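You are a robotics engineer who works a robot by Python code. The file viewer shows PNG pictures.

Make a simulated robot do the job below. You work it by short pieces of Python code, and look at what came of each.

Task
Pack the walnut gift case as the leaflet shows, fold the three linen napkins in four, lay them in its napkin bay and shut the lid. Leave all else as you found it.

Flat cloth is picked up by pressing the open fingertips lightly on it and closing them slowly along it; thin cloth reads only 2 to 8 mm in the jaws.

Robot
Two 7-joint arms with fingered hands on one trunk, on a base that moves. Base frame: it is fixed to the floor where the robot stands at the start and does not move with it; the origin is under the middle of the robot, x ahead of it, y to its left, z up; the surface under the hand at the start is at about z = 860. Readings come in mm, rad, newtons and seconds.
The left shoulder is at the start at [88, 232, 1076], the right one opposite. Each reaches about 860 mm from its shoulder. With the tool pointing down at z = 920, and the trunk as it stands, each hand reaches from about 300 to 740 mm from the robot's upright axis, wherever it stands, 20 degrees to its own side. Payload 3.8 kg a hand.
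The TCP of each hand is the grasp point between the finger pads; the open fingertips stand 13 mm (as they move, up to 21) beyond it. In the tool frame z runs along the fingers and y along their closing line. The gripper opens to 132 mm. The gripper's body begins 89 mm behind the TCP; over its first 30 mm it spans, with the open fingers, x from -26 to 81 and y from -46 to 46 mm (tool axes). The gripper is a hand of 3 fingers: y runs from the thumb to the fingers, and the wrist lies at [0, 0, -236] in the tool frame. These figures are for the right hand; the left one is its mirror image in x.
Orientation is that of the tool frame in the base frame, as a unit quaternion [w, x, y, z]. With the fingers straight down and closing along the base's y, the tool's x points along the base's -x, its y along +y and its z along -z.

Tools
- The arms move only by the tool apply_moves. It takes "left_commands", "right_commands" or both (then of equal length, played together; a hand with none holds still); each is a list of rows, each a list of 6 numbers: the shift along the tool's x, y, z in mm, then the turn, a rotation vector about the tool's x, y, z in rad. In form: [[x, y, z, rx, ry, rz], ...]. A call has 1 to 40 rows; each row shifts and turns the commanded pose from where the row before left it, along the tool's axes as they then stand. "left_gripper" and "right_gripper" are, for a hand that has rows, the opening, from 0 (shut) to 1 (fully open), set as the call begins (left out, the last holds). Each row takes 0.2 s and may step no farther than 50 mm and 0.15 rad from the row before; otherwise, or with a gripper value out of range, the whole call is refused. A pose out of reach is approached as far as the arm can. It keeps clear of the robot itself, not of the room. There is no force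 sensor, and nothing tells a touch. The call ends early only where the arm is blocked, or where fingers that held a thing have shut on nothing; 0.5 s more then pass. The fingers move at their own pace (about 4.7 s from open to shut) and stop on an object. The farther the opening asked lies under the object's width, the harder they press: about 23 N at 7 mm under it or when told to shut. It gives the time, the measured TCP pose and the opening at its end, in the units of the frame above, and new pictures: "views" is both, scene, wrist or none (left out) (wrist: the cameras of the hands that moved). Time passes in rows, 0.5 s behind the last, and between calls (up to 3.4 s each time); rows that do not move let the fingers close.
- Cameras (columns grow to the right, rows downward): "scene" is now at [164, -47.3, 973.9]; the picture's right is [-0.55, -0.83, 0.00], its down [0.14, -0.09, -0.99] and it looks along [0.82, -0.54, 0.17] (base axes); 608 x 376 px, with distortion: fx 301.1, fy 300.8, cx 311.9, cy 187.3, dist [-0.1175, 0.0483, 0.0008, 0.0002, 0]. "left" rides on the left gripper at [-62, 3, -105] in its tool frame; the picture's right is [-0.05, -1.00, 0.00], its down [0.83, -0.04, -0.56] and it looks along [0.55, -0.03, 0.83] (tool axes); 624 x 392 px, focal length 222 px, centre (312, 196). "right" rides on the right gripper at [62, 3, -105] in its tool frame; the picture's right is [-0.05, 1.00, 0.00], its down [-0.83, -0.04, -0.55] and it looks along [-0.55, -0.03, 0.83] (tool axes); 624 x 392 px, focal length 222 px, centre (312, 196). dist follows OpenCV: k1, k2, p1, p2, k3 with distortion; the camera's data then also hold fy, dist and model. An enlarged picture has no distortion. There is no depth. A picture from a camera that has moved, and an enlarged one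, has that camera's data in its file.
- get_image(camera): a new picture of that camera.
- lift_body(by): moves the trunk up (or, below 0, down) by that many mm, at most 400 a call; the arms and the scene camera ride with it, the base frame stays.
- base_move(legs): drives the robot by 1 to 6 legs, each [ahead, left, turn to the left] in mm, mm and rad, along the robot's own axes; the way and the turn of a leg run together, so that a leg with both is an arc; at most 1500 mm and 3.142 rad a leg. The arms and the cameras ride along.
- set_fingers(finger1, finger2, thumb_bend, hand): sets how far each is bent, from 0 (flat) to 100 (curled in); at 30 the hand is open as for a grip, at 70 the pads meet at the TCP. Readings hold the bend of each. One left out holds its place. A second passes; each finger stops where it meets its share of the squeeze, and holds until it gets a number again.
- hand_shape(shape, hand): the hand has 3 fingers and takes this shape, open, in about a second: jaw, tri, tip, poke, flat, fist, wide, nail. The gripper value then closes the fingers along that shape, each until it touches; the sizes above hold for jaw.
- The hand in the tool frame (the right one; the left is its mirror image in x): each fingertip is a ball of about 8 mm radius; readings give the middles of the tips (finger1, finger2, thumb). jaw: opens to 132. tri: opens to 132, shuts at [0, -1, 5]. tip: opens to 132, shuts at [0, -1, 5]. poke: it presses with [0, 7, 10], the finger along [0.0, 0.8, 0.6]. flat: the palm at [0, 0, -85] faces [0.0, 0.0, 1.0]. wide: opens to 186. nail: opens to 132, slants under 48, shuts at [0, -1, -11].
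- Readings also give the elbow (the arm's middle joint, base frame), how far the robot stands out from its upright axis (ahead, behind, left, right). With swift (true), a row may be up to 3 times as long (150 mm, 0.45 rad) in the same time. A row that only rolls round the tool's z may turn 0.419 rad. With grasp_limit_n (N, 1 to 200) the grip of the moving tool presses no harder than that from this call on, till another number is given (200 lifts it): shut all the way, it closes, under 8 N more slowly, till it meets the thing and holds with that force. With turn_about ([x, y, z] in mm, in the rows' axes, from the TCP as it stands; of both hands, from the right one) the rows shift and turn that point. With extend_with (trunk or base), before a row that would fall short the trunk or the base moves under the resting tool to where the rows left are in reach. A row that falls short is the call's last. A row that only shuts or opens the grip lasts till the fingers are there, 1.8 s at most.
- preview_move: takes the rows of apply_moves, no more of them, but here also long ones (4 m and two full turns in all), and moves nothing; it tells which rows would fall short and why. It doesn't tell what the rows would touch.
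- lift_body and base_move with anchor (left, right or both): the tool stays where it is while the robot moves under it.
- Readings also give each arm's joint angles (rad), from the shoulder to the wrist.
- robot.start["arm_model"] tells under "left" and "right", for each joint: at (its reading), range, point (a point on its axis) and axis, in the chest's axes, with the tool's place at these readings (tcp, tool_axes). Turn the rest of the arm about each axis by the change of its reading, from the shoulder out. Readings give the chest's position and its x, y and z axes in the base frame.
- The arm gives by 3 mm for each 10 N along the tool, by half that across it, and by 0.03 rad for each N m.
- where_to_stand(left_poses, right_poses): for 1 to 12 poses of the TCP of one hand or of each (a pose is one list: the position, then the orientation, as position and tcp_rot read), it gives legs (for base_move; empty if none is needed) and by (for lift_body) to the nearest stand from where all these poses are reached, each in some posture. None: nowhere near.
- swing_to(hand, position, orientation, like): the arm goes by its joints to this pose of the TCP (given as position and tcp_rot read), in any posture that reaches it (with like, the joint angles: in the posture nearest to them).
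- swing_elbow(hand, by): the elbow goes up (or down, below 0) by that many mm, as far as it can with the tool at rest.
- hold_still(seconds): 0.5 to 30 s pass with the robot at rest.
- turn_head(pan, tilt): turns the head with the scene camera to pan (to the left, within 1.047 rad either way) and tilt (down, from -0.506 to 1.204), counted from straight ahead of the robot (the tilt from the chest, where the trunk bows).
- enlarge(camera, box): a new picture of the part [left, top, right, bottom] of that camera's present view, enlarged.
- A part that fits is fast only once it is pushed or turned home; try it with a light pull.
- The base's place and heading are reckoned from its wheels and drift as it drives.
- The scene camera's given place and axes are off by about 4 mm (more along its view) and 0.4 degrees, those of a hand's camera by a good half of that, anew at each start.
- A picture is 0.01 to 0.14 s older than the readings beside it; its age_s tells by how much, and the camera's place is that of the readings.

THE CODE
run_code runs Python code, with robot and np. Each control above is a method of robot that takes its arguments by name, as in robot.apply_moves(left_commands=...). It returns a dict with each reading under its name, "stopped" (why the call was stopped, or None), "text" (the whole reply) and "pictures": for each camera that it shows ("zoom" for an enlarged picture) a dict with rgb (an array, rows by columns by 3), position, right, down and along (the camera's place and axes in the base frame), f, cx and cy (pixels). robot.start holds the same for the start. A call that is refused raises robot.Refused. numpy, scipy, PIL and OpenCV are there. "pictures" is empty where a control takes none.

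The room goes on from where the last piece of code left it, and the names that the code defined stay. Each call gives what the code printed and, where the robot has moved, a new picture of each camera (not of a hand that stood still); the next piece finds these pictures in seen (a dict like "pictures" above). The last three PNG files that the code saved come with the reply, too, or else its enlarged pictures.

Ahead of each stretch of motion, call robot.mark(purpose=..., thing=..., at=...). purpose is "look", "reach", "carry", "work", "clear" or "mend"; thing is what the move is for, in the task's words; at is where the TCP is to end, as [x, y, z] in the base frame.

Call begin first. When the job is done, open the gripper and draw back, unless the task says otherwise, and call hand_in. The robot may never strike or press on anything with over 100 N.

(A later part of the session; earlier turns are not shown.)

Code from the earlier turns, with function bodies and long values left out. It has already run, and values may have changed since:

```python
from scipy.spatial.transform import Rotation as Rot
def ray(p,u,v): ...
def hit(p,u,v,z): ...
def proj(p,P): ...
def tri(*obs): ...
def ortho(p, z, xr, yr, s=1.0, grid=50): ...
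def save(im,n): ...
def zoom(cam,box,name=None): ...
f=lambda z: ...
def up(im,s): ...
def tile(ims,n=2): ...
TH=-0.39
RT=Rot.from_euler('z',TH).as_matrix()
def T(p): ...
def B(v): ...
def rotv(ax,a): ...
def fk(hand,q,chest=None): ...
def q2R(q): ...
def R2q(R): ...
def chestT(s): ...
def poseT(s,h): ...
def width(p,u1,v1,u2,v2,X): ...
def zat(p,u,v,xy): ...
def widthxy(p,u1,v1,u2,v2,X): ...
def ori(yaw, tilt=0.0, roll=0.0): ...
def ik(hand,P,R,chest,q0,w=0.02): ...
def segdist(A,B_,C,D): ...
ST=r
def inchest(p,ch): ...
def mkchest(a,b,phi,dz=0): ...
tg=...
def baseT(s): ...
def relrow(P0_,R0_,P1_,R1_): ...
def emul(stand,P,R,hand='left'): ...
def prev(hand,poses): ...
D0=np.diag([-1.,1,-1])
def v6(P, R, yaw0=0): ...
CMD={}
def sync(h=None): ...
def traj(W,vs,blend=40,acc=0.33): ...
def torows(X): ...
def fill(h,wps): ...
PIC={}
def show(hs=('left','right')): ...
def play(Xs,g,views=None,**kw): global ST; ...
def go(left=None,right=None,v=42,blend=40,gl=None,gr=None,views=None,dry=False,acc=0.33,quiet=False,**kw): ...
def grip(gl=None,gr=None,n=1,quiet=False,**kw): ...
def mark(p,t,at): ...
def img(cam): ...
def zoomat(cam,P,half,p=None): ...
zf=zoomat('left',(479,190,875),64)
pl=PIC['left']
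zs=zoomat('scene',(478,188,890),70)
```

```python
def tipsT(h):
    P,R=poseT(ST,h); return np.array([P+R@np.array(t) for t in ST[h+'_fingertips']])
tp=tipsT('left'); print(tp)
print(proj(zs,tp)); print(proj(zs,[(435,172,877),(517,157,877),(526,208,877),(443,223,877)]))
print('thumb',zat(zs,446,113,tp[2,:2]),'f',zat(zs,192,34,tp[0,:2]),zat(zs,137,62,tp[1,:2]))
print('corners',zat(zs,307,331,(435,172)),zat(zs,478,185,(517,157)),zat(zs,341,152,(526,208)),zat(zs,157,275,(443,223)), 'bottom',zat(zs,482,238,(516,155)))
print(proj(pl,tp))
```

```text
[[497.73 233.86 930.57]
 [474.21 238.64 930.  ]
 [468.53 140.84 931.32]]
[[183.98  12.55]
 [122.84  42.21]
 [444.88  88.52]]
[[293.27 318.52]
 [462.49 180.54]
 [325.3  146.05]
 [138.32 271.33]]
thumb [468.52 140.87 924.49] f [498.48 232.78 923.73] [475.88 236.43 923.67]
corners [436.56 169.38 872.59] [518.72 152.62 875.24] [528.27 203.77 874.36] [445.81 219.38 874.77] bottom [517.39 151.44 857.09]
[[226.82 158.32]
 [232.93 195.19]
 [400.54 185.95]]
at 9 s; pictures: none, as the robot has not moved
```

```python
def play(Xs,g,views=None,**kw):
    global ST
    N=len(next(iter(Xs.values())))-1
    rows={h:torows(X) for h,X in Xs.items()}
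    nch=int(np.ceil(N/40)); cut=np.linspace(0,N,nch+1).astype(int)
    for c in range(nch):
        args=dict(kw)
        for h in Xs:
            args[h+'_commands']=rows[h][cut[c]:cut[c+1]]
            if c==0 and g.get(h) is not None: args[h+'_gripper']=float(np.clip(g[h]/132.,0,1))
        if views and c==nch-1: args['views']=views
        ST=robot.apply_moves(**args)
        for h in Xs: CMD[h]=Xs[h][cut[c+1]].copy()
        extra=[l for l in ST['text'].split('\n') if not any(l.startswith(k) for k in('t:','left_','right_','trunk tr','robot x','stands','chest','head','left joints allow','right joints allow'))]
        if extra: print('NOTE',extra)
        if ST['stopped'] or any('short' in l for l in extra):
            show(Xs.keys()); raise RuntimeError('stopped: '+str(ST['stopped']))
    for k,p in ST['pictures'].items(): PIC[k]=T(p)
    return ST
go(left=[(481,187,878)],v=20,gl=72)
grip(gl=45,grasp_limit_n=15)
zs=zoomat('scene',(478,188,880),60); save(zs['rgb'],'zs.png')
```

```text
left at [480.9 187.8 878.3 -10.4   0.1   0.1] err [-0.1  0.8  0.3  0.1  0.1  0.1] w 71.0 q [ 1.47  0.98 -1.43  1.67 -1.59  1.33 -0.75] elbow [ 301.  415. 1187.] tips [[-11.7, 43.3, 4.2], [11.8, 43.4, 5.2], [-0.6, -44.4, 4.6]]
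t 10.7 stopped None chest [ -14.   -0. 1181.]
left at [480.9 187.7 878.2 -10.5   0.1   0.1] err [-0.1  0.7  0.2 -0.   0.1  0.1] w 52.9 q [ 1.47  0.98 -1.43  1.67 -1.59  1.33 -0.75] elbow [ 301.  415. 1187.] tips [[-12.0, 34.9, 5.0], [11.6, 34.9, 5.2], [-0.3, -34.4, 4.0]]
t 11.7 stopped None chest [ -14.   -0. 1181.]
at 12 s; pictures: scene, left, zs.png
```

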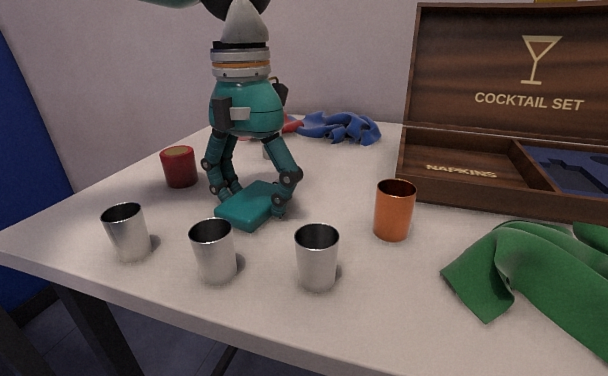

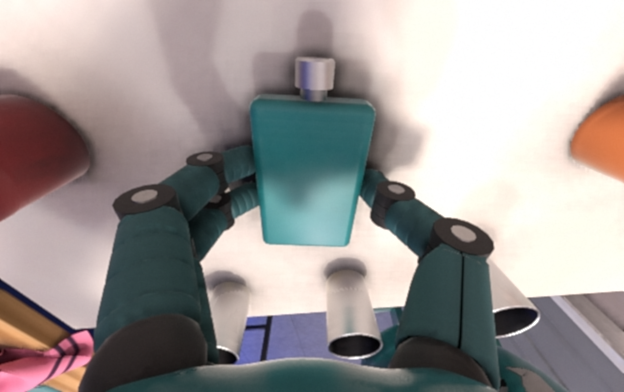

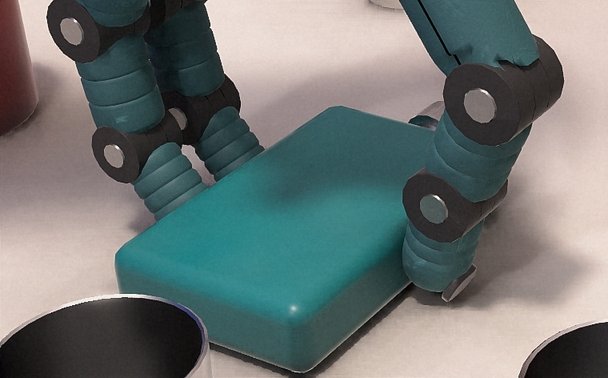

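```python
mark('carry','flask',(645,-182,1000))
go(left=[(481,187,930),(481,190,1000,-3.5)],blend=30,quiet=True)
ST=robot.base_move(legs=[[160,-299,-0.12]])
print(ST['text']); print(baseT(ST)); sync(); show()
```

```text
t: 16.7
left_position: [521.8, -399.9, 1000.5]
left_tcp_rot: [-0.002, 0.281, 0.96, 0.001]
left_width: 52.9
left_shape: jaw
left_bend: [54.0, 54.0, 54.0]
left_fingertips: [[-12.0, 34.9, 5.0], [11.6, 34.9, 5.2], [-0.3, -34.4, 4.0]]
left_joint angles: [1.669, 1.075, -1.354, 1.696, -1.405, 1.518, -0.656]
left_elbow: [467.9, -107.1, 1249.1]
right_position: [88.6, -827.0, 1335.6]
right_tcp_rot: [0.004, 0.253, 0.967, -0.001]
right_width: 131.7
right_shape: jaw
right_bend: [30.0, 30.0, 30.0]
right_fingertips: [[11.9, 74.7, 4.5], [-11.9, 74.1, 4.7], [0.7, -74.9, 4.4]]
right_joint angles: [0.197, 2.564, 0.227, 1.374, -0.586, 1.895, 1.709]
right_elbow: [-162.0, -712.2, 1450.9]
trunk travel left (down, up): [-477.0, 5.0]
robot x, y, heading: [9.2, -334.5, -0.513]
stands out: [570.0, 280.0, 500.0, 490.0]
chest position: [-2.9, -327.2, 1180.1]
chest axes: [[0.8622, -0.4856, -0.1441], [0.4907, 0.8713, -0.0005], [0.1258, -0.0703, 0.9896]]
head pan, tilt: [0.302, 0.497]
(np.float64(135.68218820938478), np.float64(-305.8843471031381), -0.123)
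left at [ 634.7 -171.5 1000.5  -10.3    0.3   -0. ] err [0. 0. 0. 0. 0. 0.] w 52.9 q [ 1.67  1.08 -1.35  1.7  -1.4   1.52 -0.66] elbow [ 473.   79. 1249.] tips [[-12.0, 34.9, 5.0], [11.6, 34.9, 5.2], [-0.3, -34.4, 4.0]]
right at [ 396.4 -731.2 1335.6   -7.    -0.5   -0. ] err [0. 0. 0. 0. 0. 0.] w 131.7 q [ 0.2   2.56  0.23  1.37 -0.59  1.9   1.71] elbow [ 121. -720. 1451.] tips [[11.9, 74.7, 4.5], [-11.9, 74.1, 4.7], [0.7, -74.9, 4.4]]
t 16.7 stopped None chest [ 122. -304. 1180.]
at 17 s; pictures: scene, right, left
```

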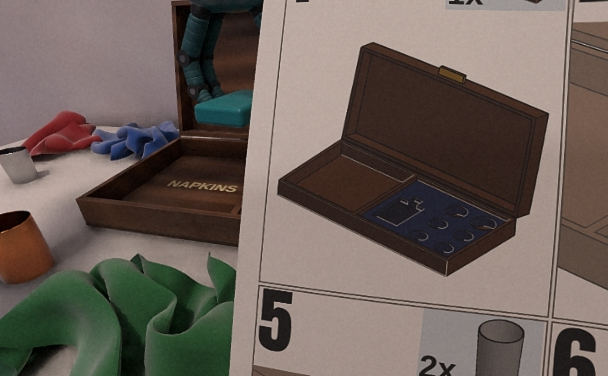

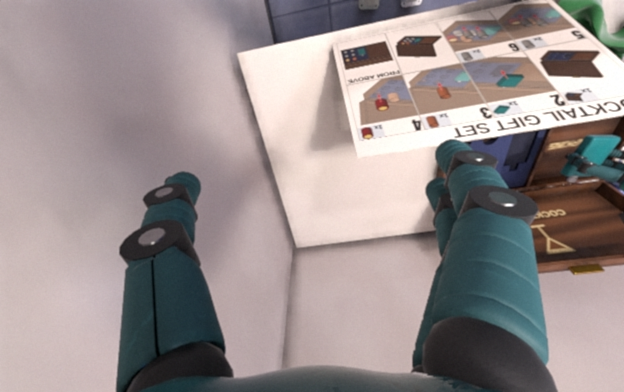

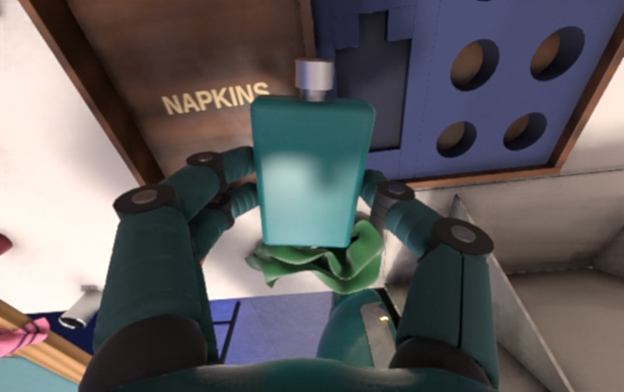

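```python
L3=img('left'); z3a=T(zoom('left',[300,0,600,189])); z3b=T(zoom('left',[150,45,480,252]))
save(ortho(z3a,888,(550,730),(-420,-160),4.5,grid=10),'o1.png')
def intool(p,h,s=None):
    P,R=poseT(s or ST,h); R=R@D0  # tool-fixed frame, axes like a,b,z at yaw 0
    q=dict(p);q['position']=R.T@(p['position']-P)
    for k in('right','down','along'):q[k]=R.T@p[k]
    return q
save(ortho(intool(z3b,'left'),-2,(-60,80),(-60,60),6,grid=10),'o2.png')
save(up(z3a['rgb'],2),'z.png')
```

```text
at 17 s; pictures: o1.png, o2.png, z.png
```

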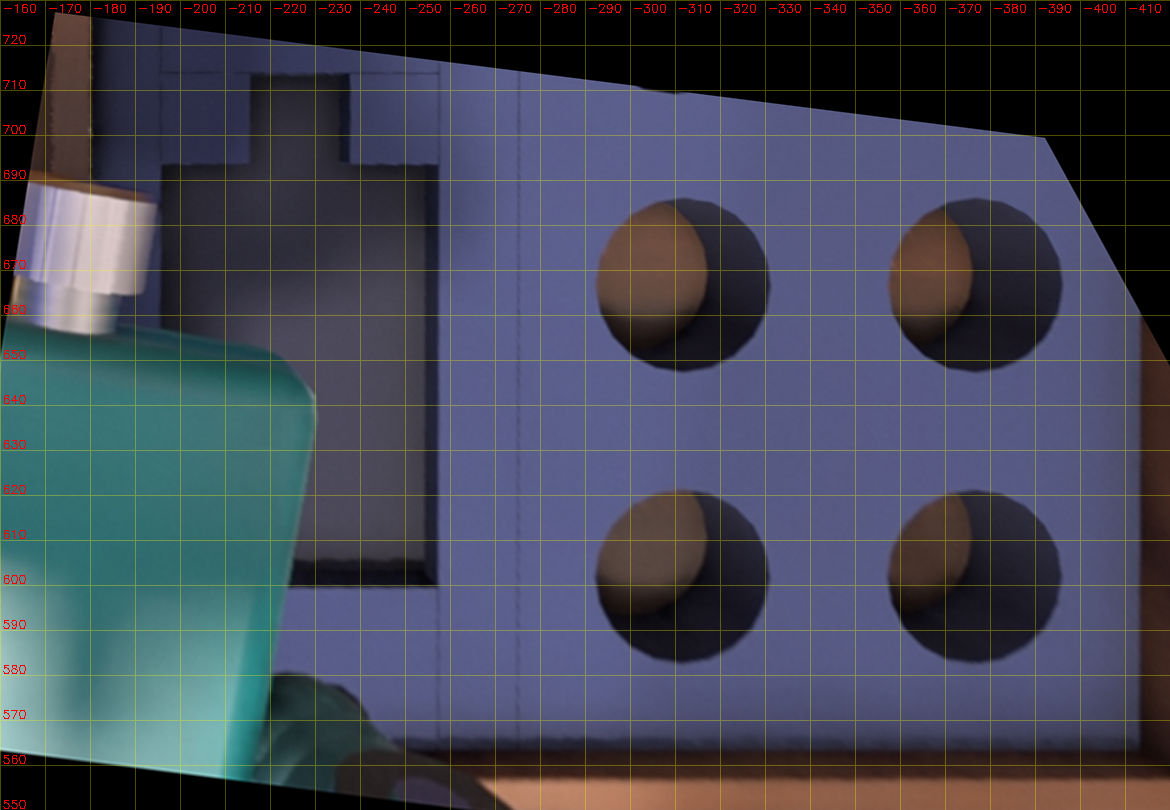

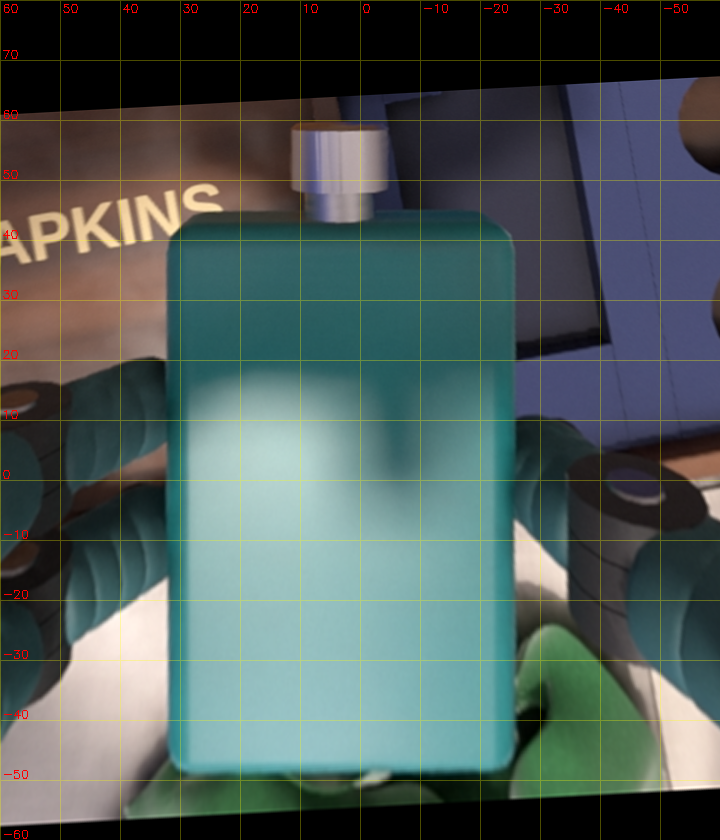

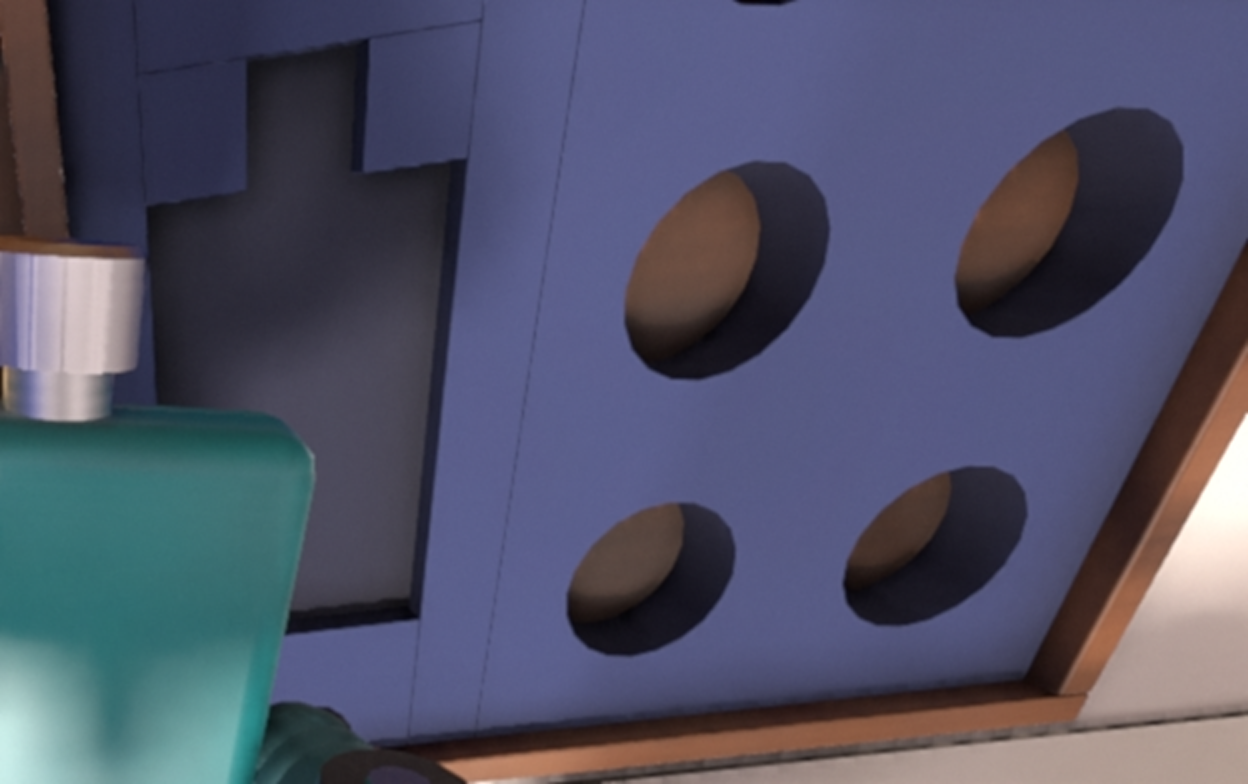

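```python
mark('carry','flask',(646.8,-229.9,902))
go(left=[(646.8,-230.2,950,0,0,0),(646.8,-230.2,915)],v=[35,18],blend=25,views='wrist')
z4=T(zoom('left',[180,0,624,279]))
save(ortho(z4,888,(550,740),(-400,-150),4.5,grid=10),'o1.png')
```

```text
left at [ 647.3 -231.1  915.1   -0.3    0.1    0.1] err [ 0.5 -0.9  0.1 -0.3  0.1  0.1] w 52.9 q [ 1.58  0.86 -1.42  1.56 -1.52  1.4  -0.42] elbow [ 501.   25. 1202.] tips [[-12.0, 34.9, 5.0], [11.6, 34.9, 5.2], [-0.3, -34.4, 4.0]]
t 18.2 stopped None chest [ 122. -305. 1180.]
at 18 s; pictures: scene, left, o1.png
```

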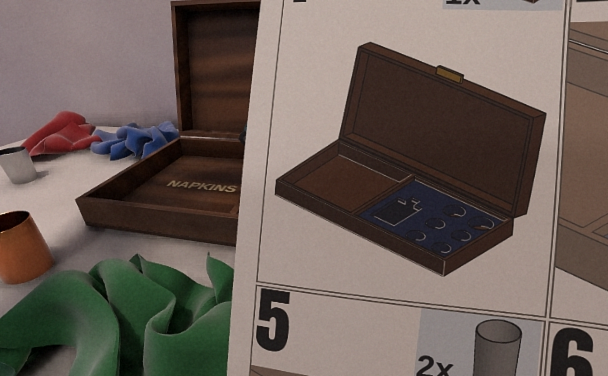

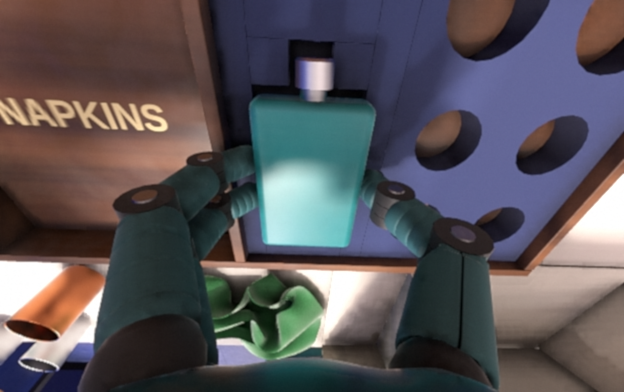

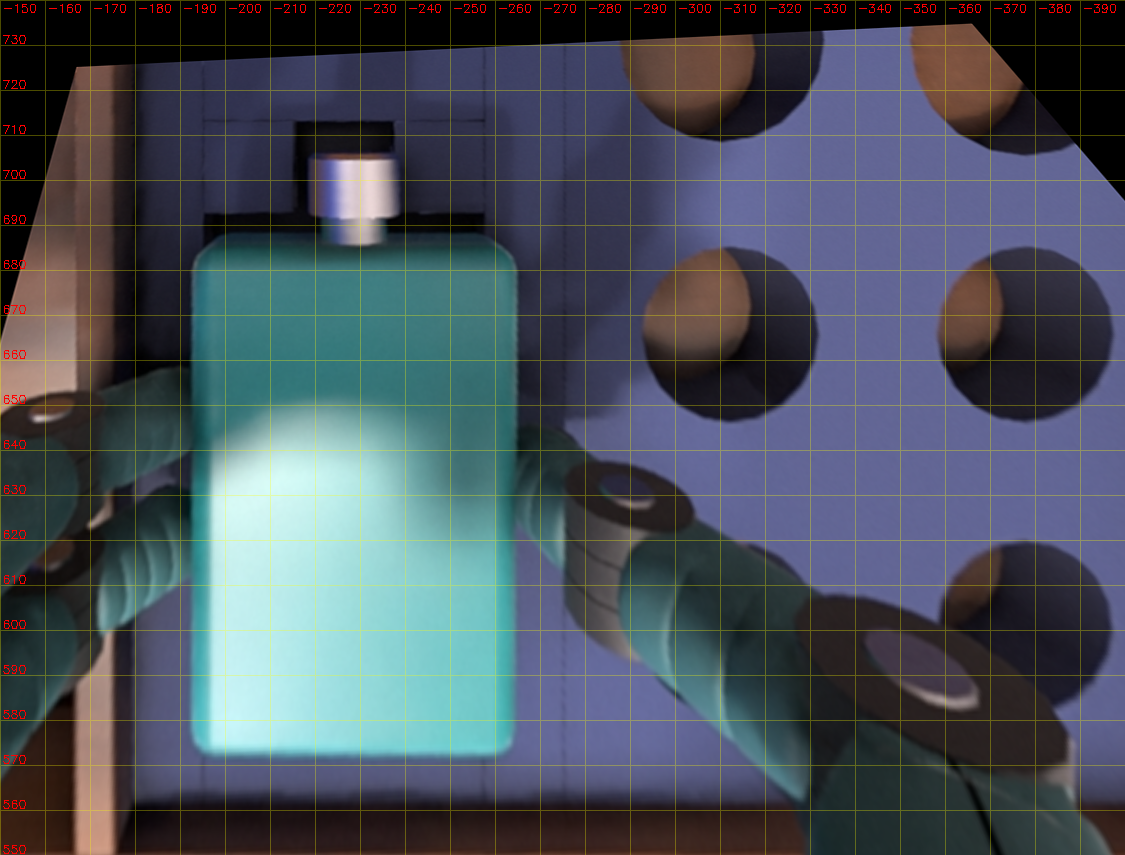

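```python
go(left=[(645.7,-228.4,909),(645.7,-228.4,902.5)],v=8,blend=3)
mark('clear','flask',(645.7,-228.4,980))
grip(gl=60,n=2,views='wrist')
z4=T(zoom('left',[180,0,624,279]))
save(ortho(z4,889,(550,740),(-400,-150),4.5,grid=10),'o1.png')
```

```text
left at [ 646.4 -229.6  906.9   -0.1   -0.1    0.1] err [ 0.7 -1.2  4.4 -0.1 -0.1  0.1] w 52.9 q [ 1.57  0.86 -1.43  1.56 -1.54  1.38 -0.42] elbow [ 501.   26. 1197.] tips [[-12.1, 34.3, 5.8], [12.3, 34.0, 4.9], [-0.3, -34.4, 4.0]]
t 19.0 stopped None chest [ 121. -305. 1180.]
left at [ 646.2 -230.6  906.6   -0.3   -0.2   -0. ] err [ 0.5 -2.2  4.1 -0.3 -0.2 -0. ] w 59.2 q [ 1.57  0.85 -1.43  1.57 -1.54  1.38 -0.42] elbow [ 501.   25. 1197.] tips [[-11.8, 37.9, 5.4], [11.7, 36.6, 5.1], [0.0, -38.9, 4.0]]
t 20.3 stopped None chest [ 121. -305. 1180.]
at 20 s; pictures: scene, left, o1.png
```

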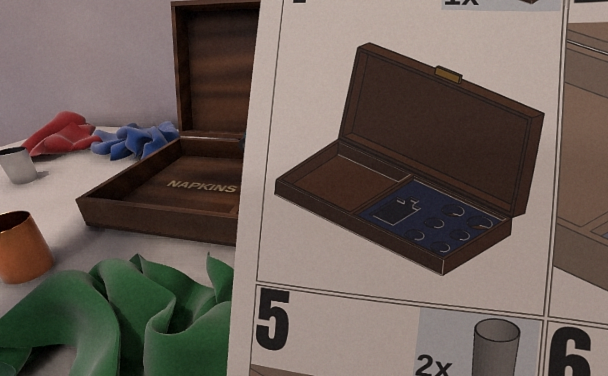

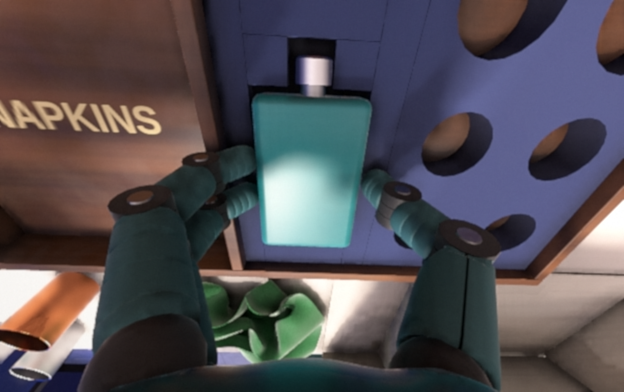

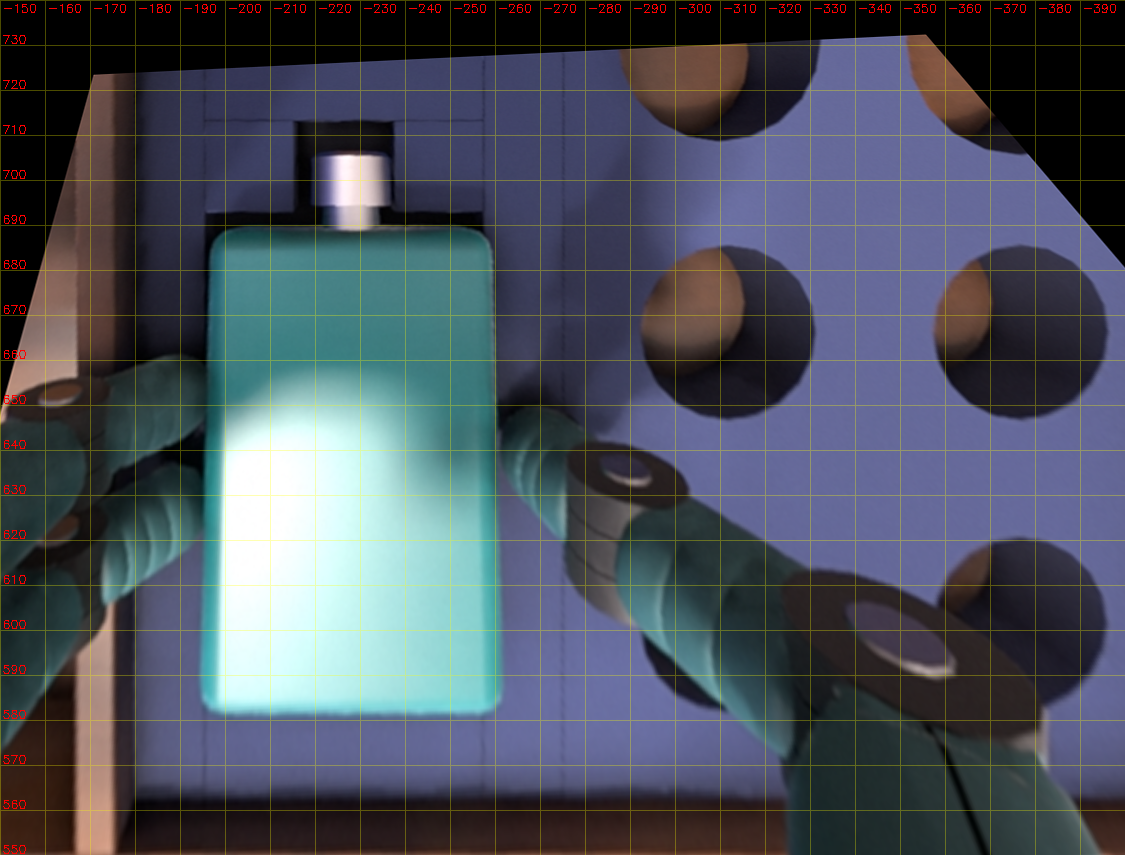

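```python
mark('mend','flask',(650,-230,906))
go(left=[(646,-230.2,906)],gl=45,grasp_limit_n=6,quiet=True)
grip(gl=45)
go(left=[(650,-230.2,906)],v=3,views='wrist')
z4=T(zoom('left',[180,0,624,279]))
save(ortho(z4,889,(550,740),(-400,-150),4.5,grid=10),'o1.png')
```

```text
left at [ 646.4 -230.3  907.3   -0.1   -0.1   -0. ] err [ 0.4 -0.1  1.3 -0.1 -0.1 -0. ] w 54.0 q [ 1.57  0.85 -1.43  1.57 -1.54  1.38 -0.42] elbow [ 501.   25. 1198.] tips [[-12.5, 35.6, 5.1], [12.5, 35.8, 4.2], [0.3, -35.3, 3.8]]
t 21.5 stopped None chest [ 122. -304. 1180.]
left at [ 649.7 -231.3  907.1   -0.1    0.    -0. ] err [-0.3 -1.1  1.1 -0.1  0.  -0. ] w 54.0 q [ 1.57  0.85 -1.43  1.55 -1.54  1.39 -0.43] elbow [ 502.   23. 1197.] tips [[-12.5, 35.6, 5.1], [12.5, 35.8, 4.2], [0.3, -35.3, 3.8]]
t 22.2 stopped None chest [ 122. -304. 1180.]
at 22 s; pictures: scene, left, o1.png
```

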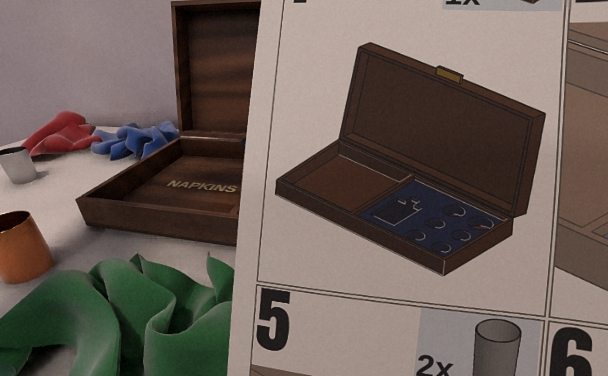

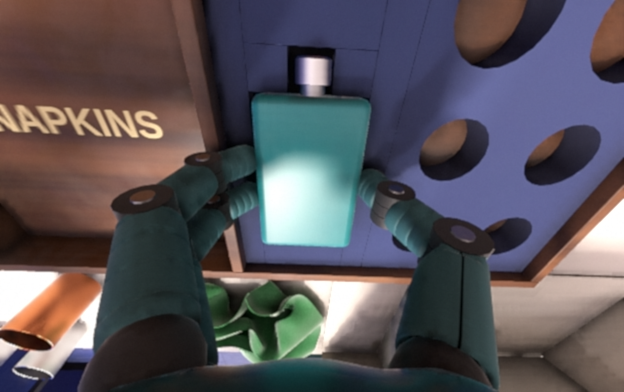

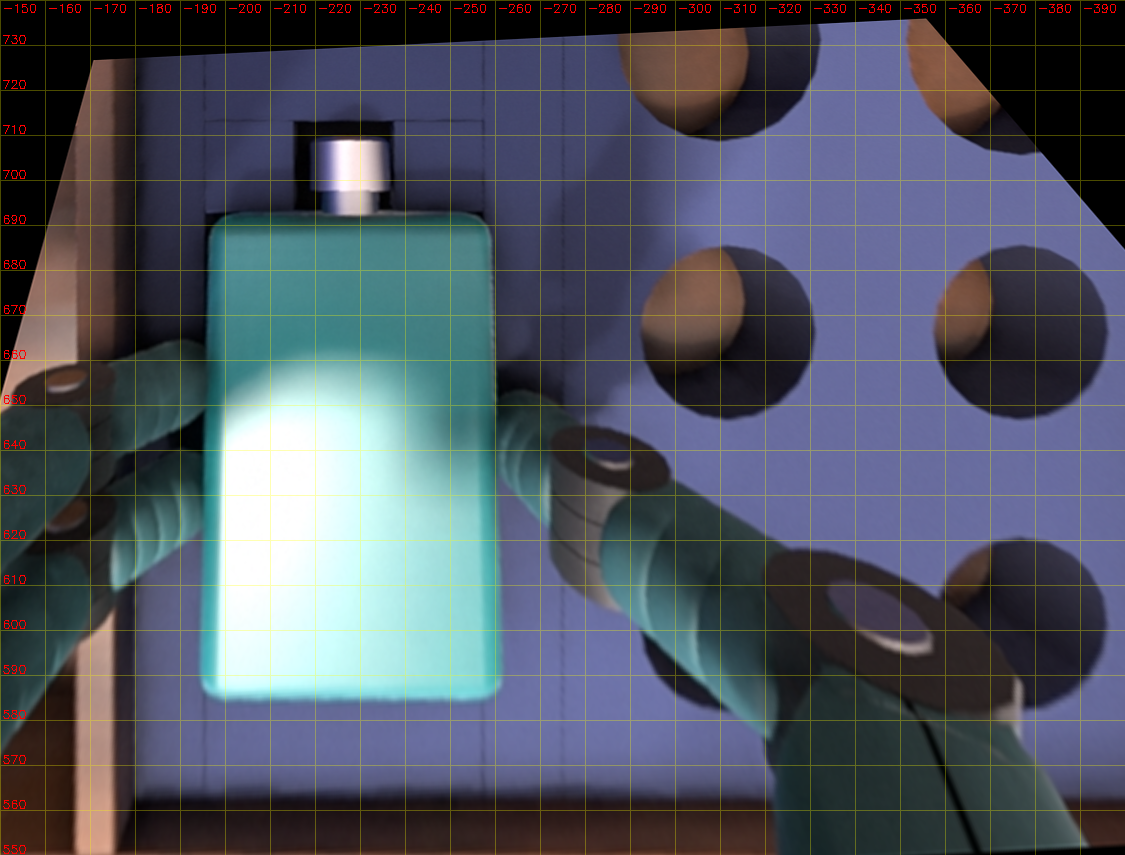

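```python
mark('clear','flask',(645,-225,975))
grip(gl=61,quiet=True)
go(left=[(650,-230,935),(645,-225,975)],v=[20,30],blend=10,views='wrist')
z4=T(zoom('left',[200,0,624,266]))
save(ortho(z4,889,(550,760),(-420,-150),4.2,grid=10),'o1.png')
```

```text
left at [ 644.9 -226.   975.4   -0.3   -0.1    0.1] err [-0.1 -1.   0.4 -0.3 -0.1  0.1] w 60.7 q [ 1.66  0.91 -1.37  1.6  -1.45  1.49 -0.43] elbow [ 497.   33. 1231.] tips [[-12.8, 38.7, 4.9], [12.0, 38.6, 5.4], [0.3, -39.1, 4.1]]
t 24.4 stopped None chest [ 122. -304. 1180.]
at 24 s; pictures: scene, left, o1.png
```

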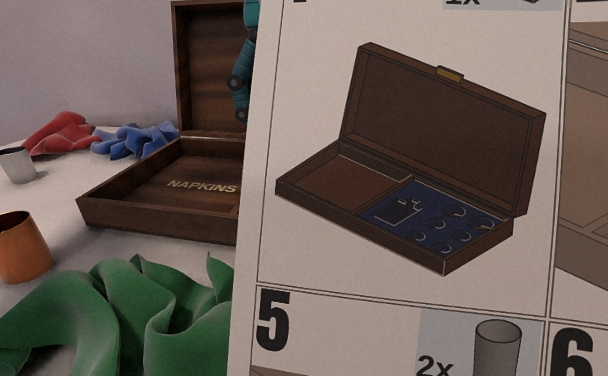

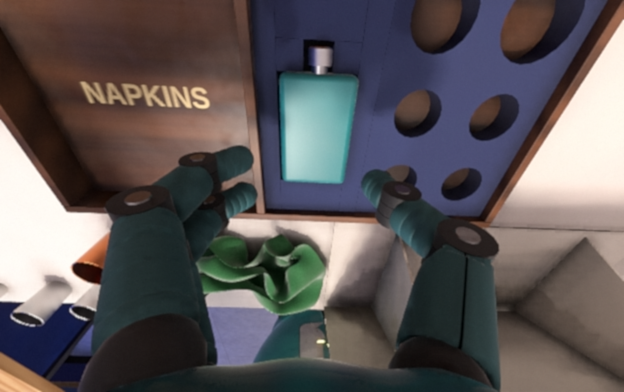

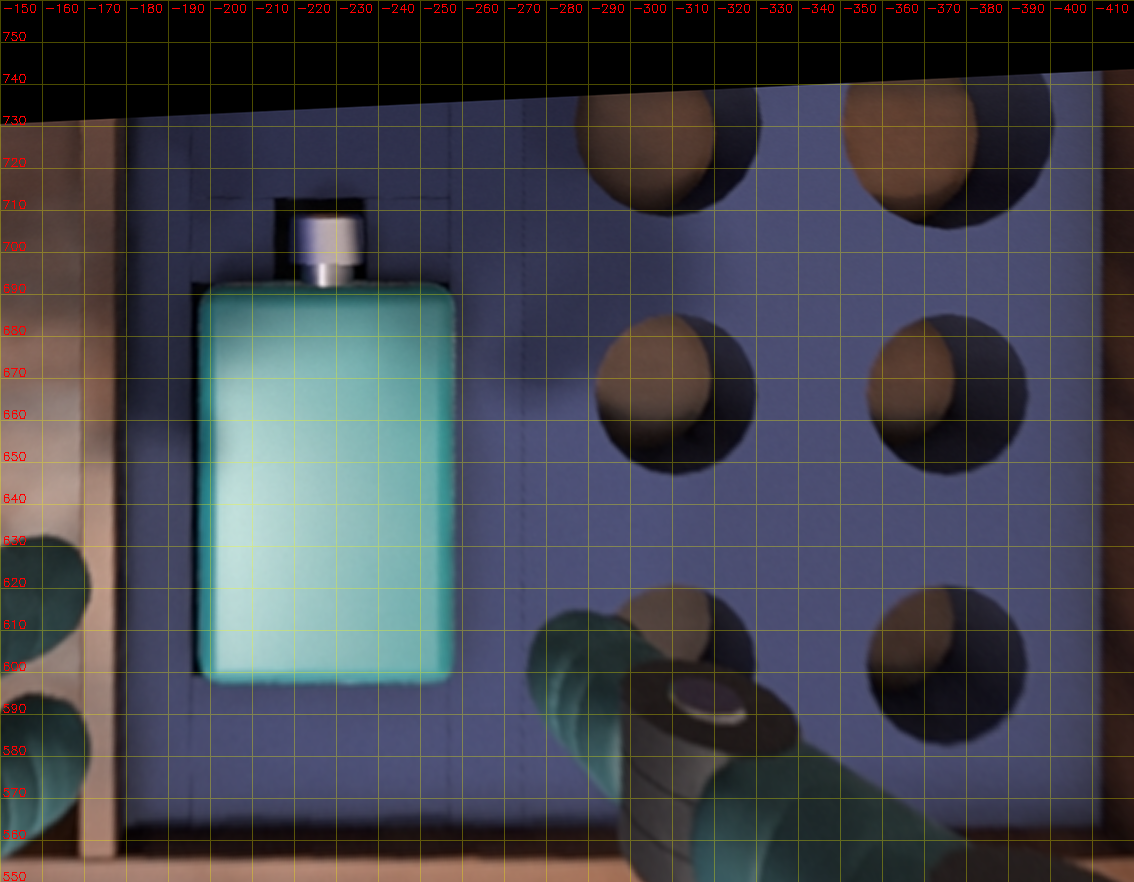

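```python
mark('reach','copper jigger',(481.5,17,914))
go(left=[(481.5,17,1010,135,0,0),(481.5,17,955)],blend=45,views='wrist')
def circfit(im_pts):
    X=np.array(im_pts,float);A=np.c_[2*X,np.ones(len(X))];s=np.linalg.lstsq(A,(X**2).sum(1),rcond=None)[0]
    return s[:2],np.sqrt(s[2]+s[:2]@s[:2])
z=zoomat('left',(481.5,17,910),100)
save(ortho(z,919,(440,520),(-25,60),9,grid=10),'o1.png')
```

```text
left at [481.5  15.3 954.2 135.2   0.1  -0.2] err [ 0.  -1.7 -0.8  0.2  0.1 -0.2] w 60.7 q [ 1.47  1.83 -1.46  2.32 -1.46  1.26  1.7 ] elbow [ 285.  224. 1278.] tips [[-12.8, 38.7, 4.9], [12.0, 38.6, 5.4], [0.3, -39.1, 4.1]]
t 28.8 stopped None chest [ 122. -304. 1180.]
at 29 s; pictures: scene, left, o1.png
```

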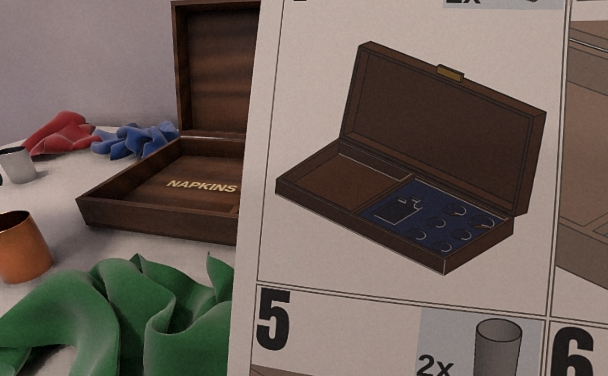

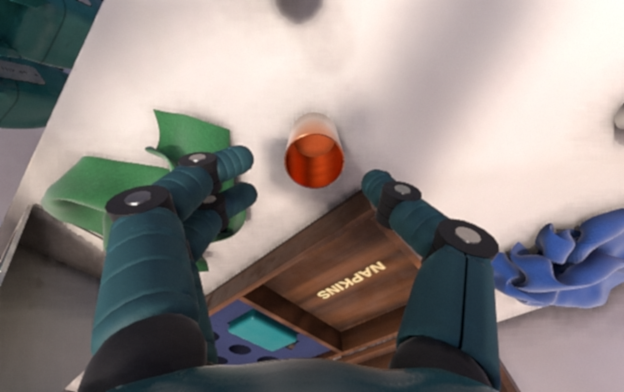

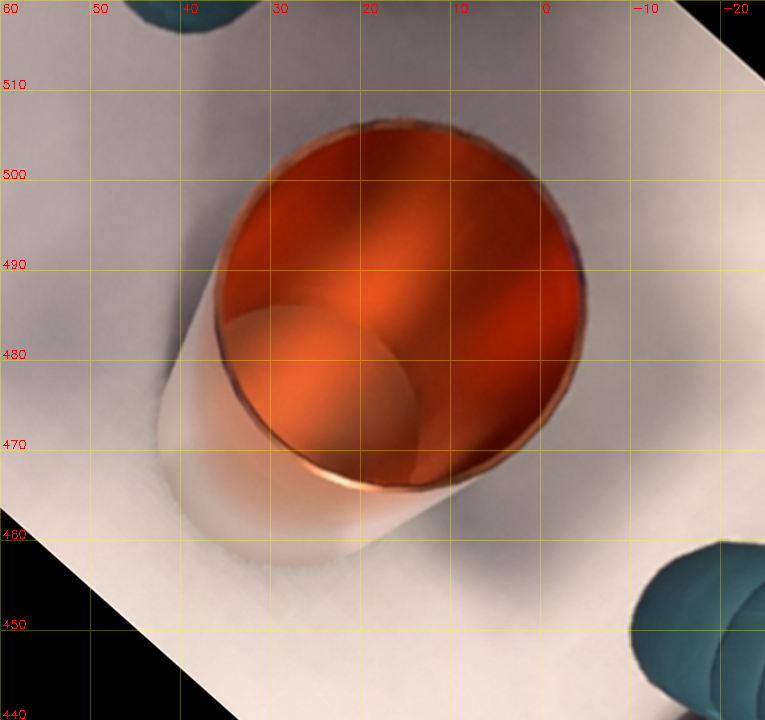

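```python
def err(h='left'): return (v6(*poseT(ST,h),CMD[h][3])-CMD[h])
e=err()[:3]; tgt=np.array([486,19,914])-e
go(left=[(tgt[0],tgt[1],940),tuple(tgt)],v=20,blend=8,quiet=True)
grip(gl=28,grasp_limit_n=10,views='wrist')
z=T(zoom('left',[212,110,412,236]))
save(ortho(intool(z,'left'),7,(-40,50),(-45,45),8,grid=10),'o1.png')
```

```text
left at [486.4  19.2 913.9 135.2   0.1  -0.1] err [ 0.5 -1.5 -0.9  0.2  0.1 -0.1] w 35.5 q [ 1.38  1.78 -1.5   2.29 -1.56  1.17  1.72] elbow [ 299.  222. 1266.] tips [[-12.0, 25.1, 5.2], [11.4, 25.8, 4.6], [-0.1, -25.0, 4.1]]
t 31.2 stopped None chest [ 122. -304. 1180.]
at 31 s; pictures: scene, left, o1.png
```

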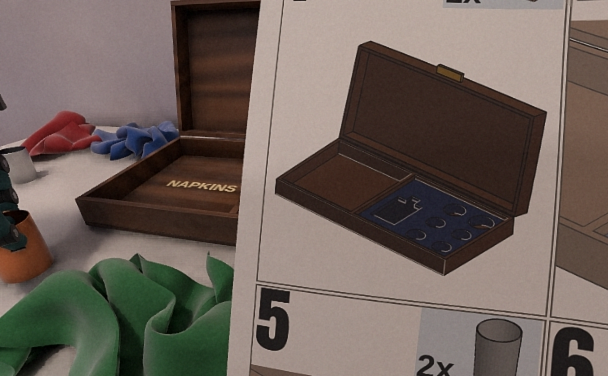

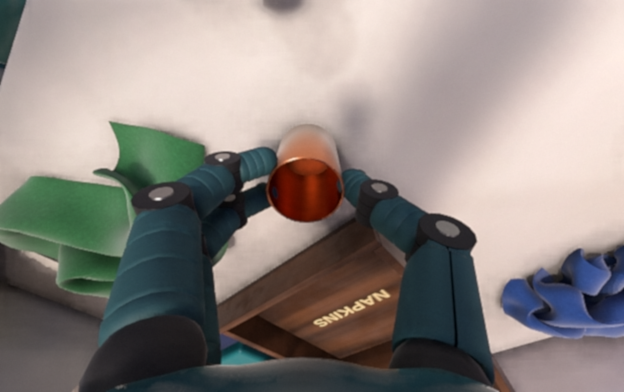

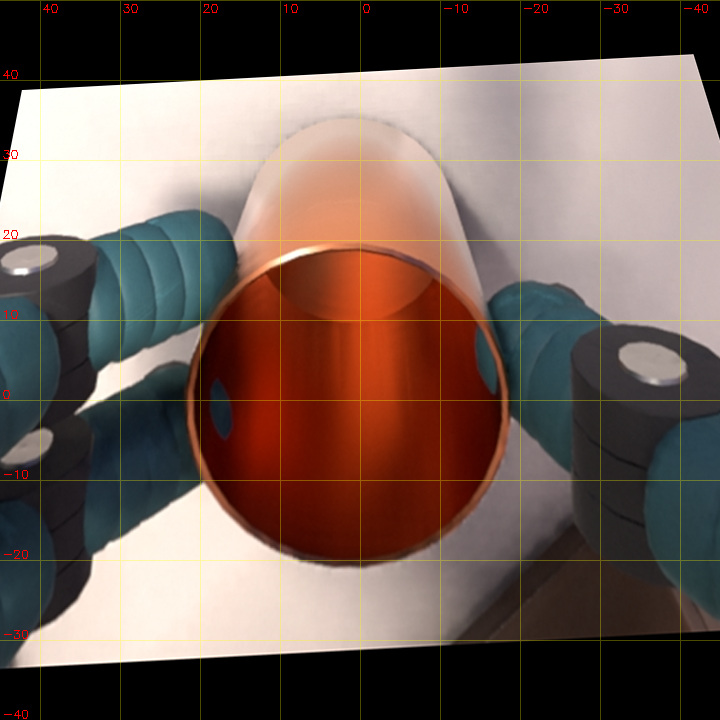

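```python
mark('carry','copper jigger',(730.5,-309,920))
go(left=[(486,20,1000),(731,-307,1000),(731,-307,970)],v=[35,42,20],blend=[50,22],views='wrist')
def holeview(name='o1.png',z=889):
    zz=T(zoom('left',[112,0,512,251]))
    save(ortho(zz,z,(570,770),(-410,-240),5.5,grid=10),name); return zz
z5=holeview()
```

```text
left at [ 731.5 -308.7  970.2  135.2   -0.    -0.2] err [ 0.5 -1.7  0.2  0.2 -0.  -0.2] w 35.1 q [ 1.76  0.49 -1.45  0.88 -1.4   1.5   1.64] elbow [ 515. -103. 1221.] tips [[-12.0, 25.1, 5.2], [11.4, 25.8, 4.6], [-0.1, -25.0, 4.1]]
t 34.7 stopped None chest [ 122. -304. 1180.]
at 35 s; pictures: scene, left, o1.png
```

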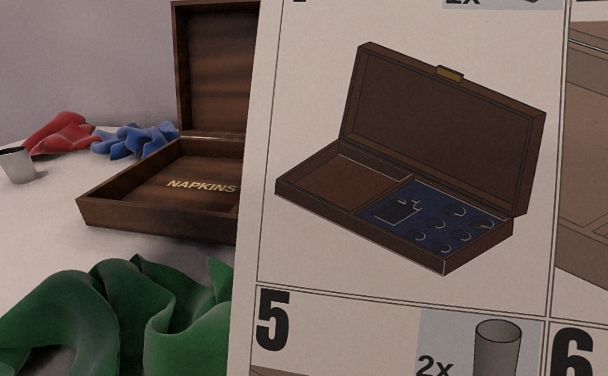

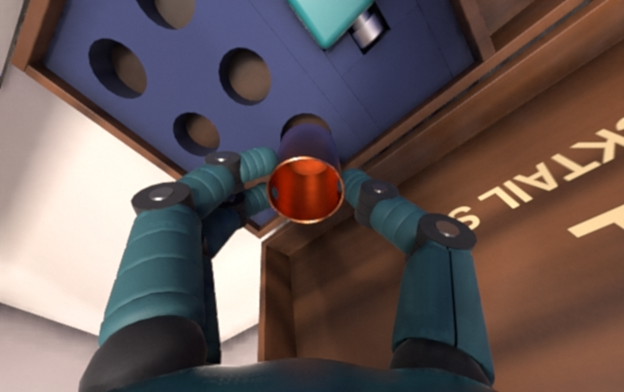

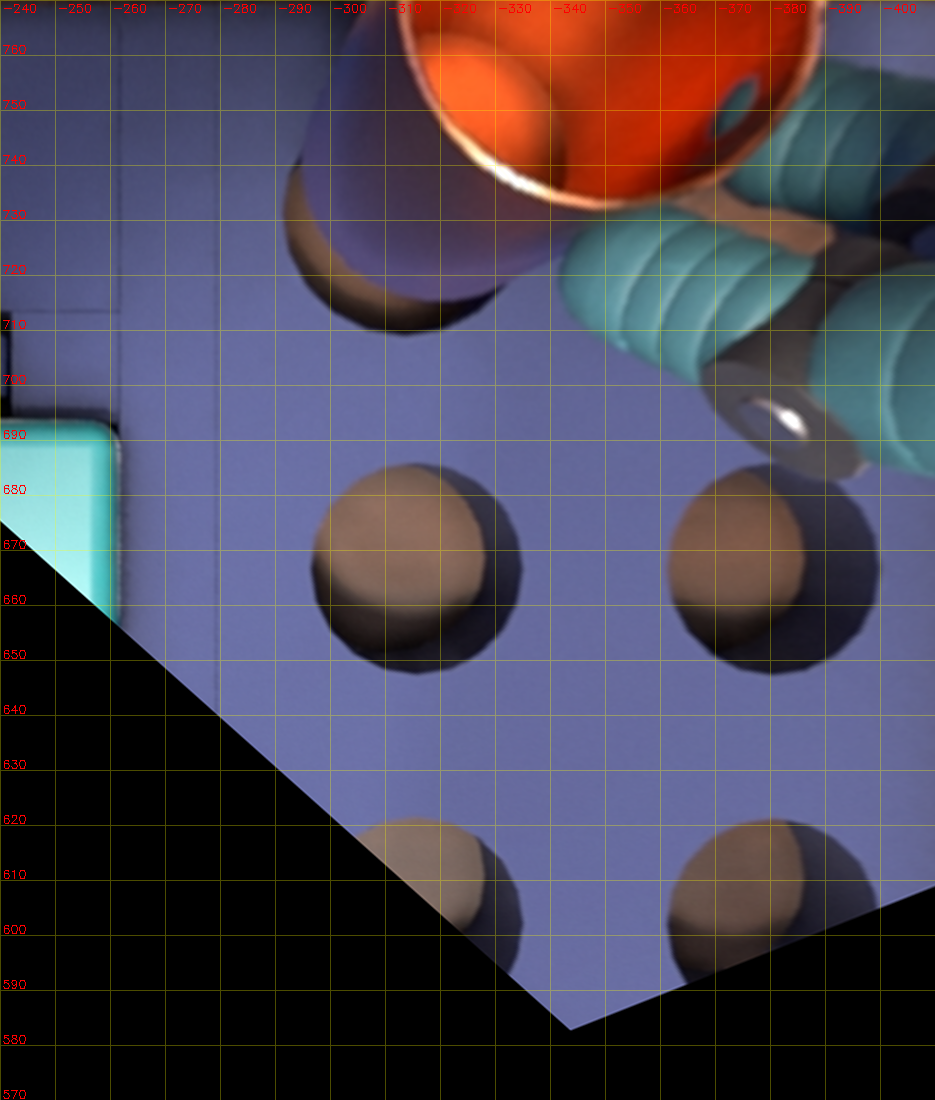

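```python
go(left=[(731.2,-310.1,952),(731.2,-310.1,920)],v=[12,9],blend=4,views='wrist')
```

```text
left at [ 731.5 -311.1  922.2  135.2    0.1   -0.2] err [ 0.3 -1.   2.2  0.2  0.1 -0.2] w 35.1 q [ 1.69  0.46 -1.47  0.85 -1.42  1.43  1.64] elbow [ 515. -107. 1195.] tips [[-12.0, 25.1, 5.2], [11.4, 25.8, 4.6], [-0.1, -25.0, 4.1]]
t 36.1 stopped None chest [ 121. -304. 1180.]
at 36 s; pictures: scene, left
```

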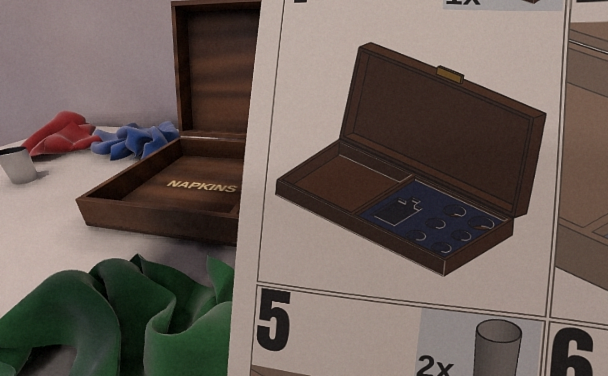

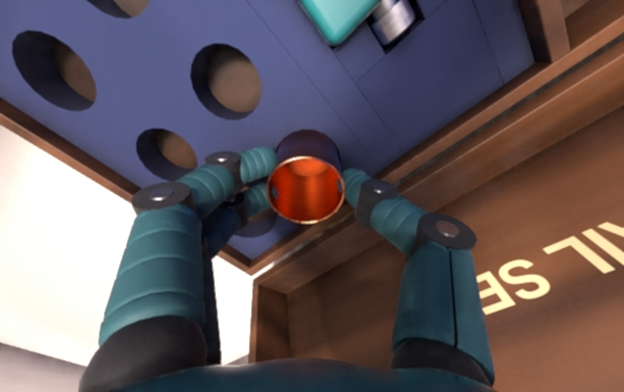

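```python
mark('clear','copper jigger',(731,-310,985))
grip(gl=54,quiet=True)
mark('reach','red tin',(523.5,331,908))
go(left=[(731.2,-310.1,985),(523.5,332,990),(523.5,332,950)],v=[25,44,25],blend=[35,30],gl=64,views='wrist')
z=zoomat('left',(523.5,331,905),100)
save(ortho(z,913,(485,565),(290,375),9,grid=10),'o1.png')
```

```text
left at [523.9 330.6 949.6 135.2   0.3   0.2] err [ 0.4 -1.4 -0.4  0.2  0.3  0.2] w 63.3 q [ 1.21  1.92 -1.53  1.35 -1.12  1.22  0.53] elbow [ 255.  232. 1276.] tips [[-11.9, 40.3, 5.0], [11.4, 38.3, 5.6], [-0.2, -41.0, 4.6]]
t 42.0 stopped None chest [ 122. -304. 1180.]
at 42 s; pictures: scene, left, o1.png
```

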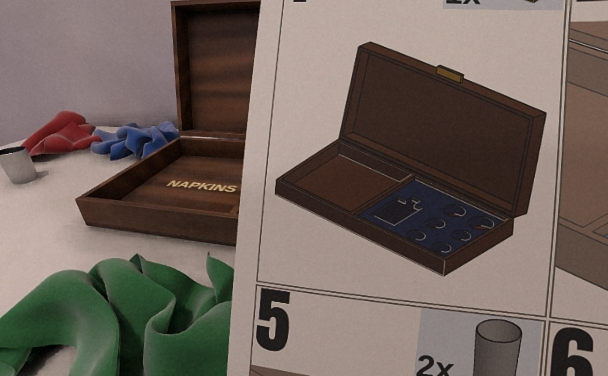

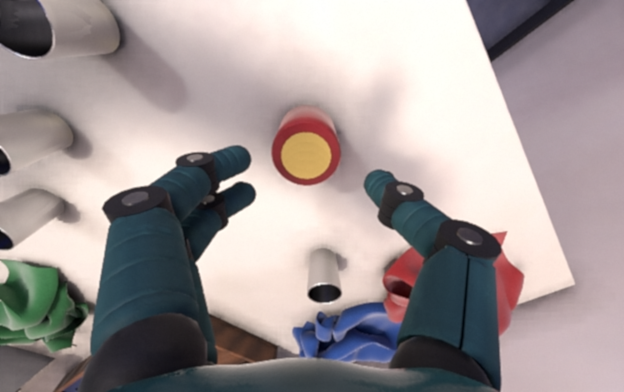

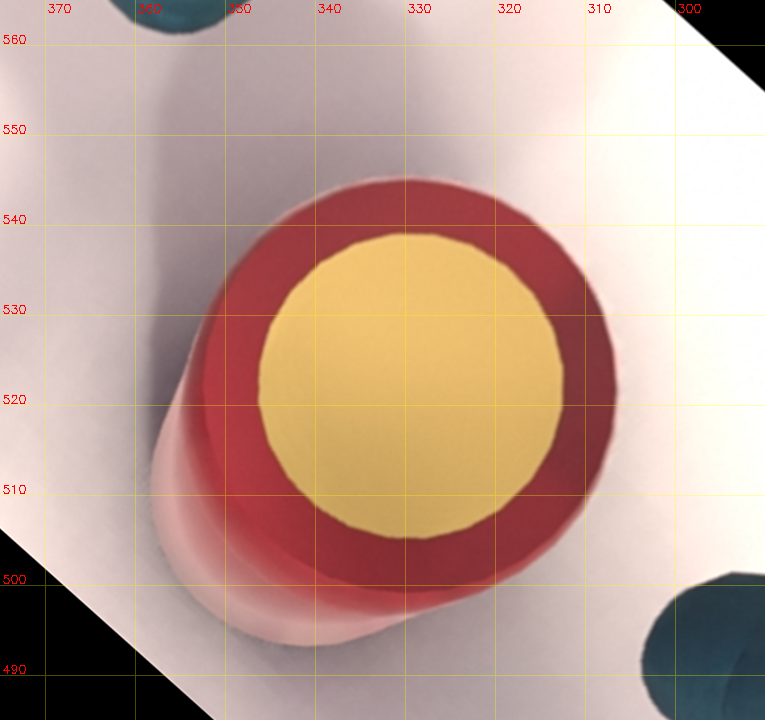

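```python
e=err()[:3]; tgt=np.array([522.6,330.6,906.5])-e
go(left=[tuple(tgt)],v=20,quiet=True)
grip(gl=34,grasp_limit_n=10)
mark('carry','red tin',(731,-379,915))
go(left=[(tgt[0],tgt[1],1005),(720,-330,1005),(731,-377.3,1005),(731,-377.3,960)],v=[35,44,40,20],blend=[50,40,20],views='wrist')
z=T(zoom('left',[212,100,412,226]))
save(ortho(intool(z,'left'),6,(-40,50),(-45,45),8,grid=10),'o2.png')
zz=T(zoom('left',[112,0,512,251]))
save(ortho(zz,889,(620,780),(-430,-270),6,grid=10),'o1.png')
```

```text
left at [522.4 330.1 905.8 135.2   0.1   0.2] err [ 0.3 -1.9 -1.1  0.2  0.1  0.2] w 42.9 q [ 1.13  1.87 -1.57  1.34 -1.1   1.1   0.52] elbow [ 267.  233. 1265.] tips [[-11.8, 29.2, 4.8], [11.7, 29.5, 5.2], [-0.2, -29.2, 4.1]]
t 44.3 stopped None chest [ 122. -304. 1180.]
left at [ 731.8 -378.4  960.4  135.3    0.2   -0.1] err [ 0.8 -1.1  0.4  0.3  0.2 -0.1] w 42.2 q [ 1.78  0.19 -1.36  0.47 -1.48  1.54  1.54] elbow [ 494. -195. 1201.] tips [[-11.8, 29.2, 4.8], [11.7, 29.5, 5.2], [-0.2, -29.2, 4.1]]
t 49.5 stopped None chest [ 122. -304. 1180.]
at 50 s; pictures: scene, left, o2.png, o1.png
```

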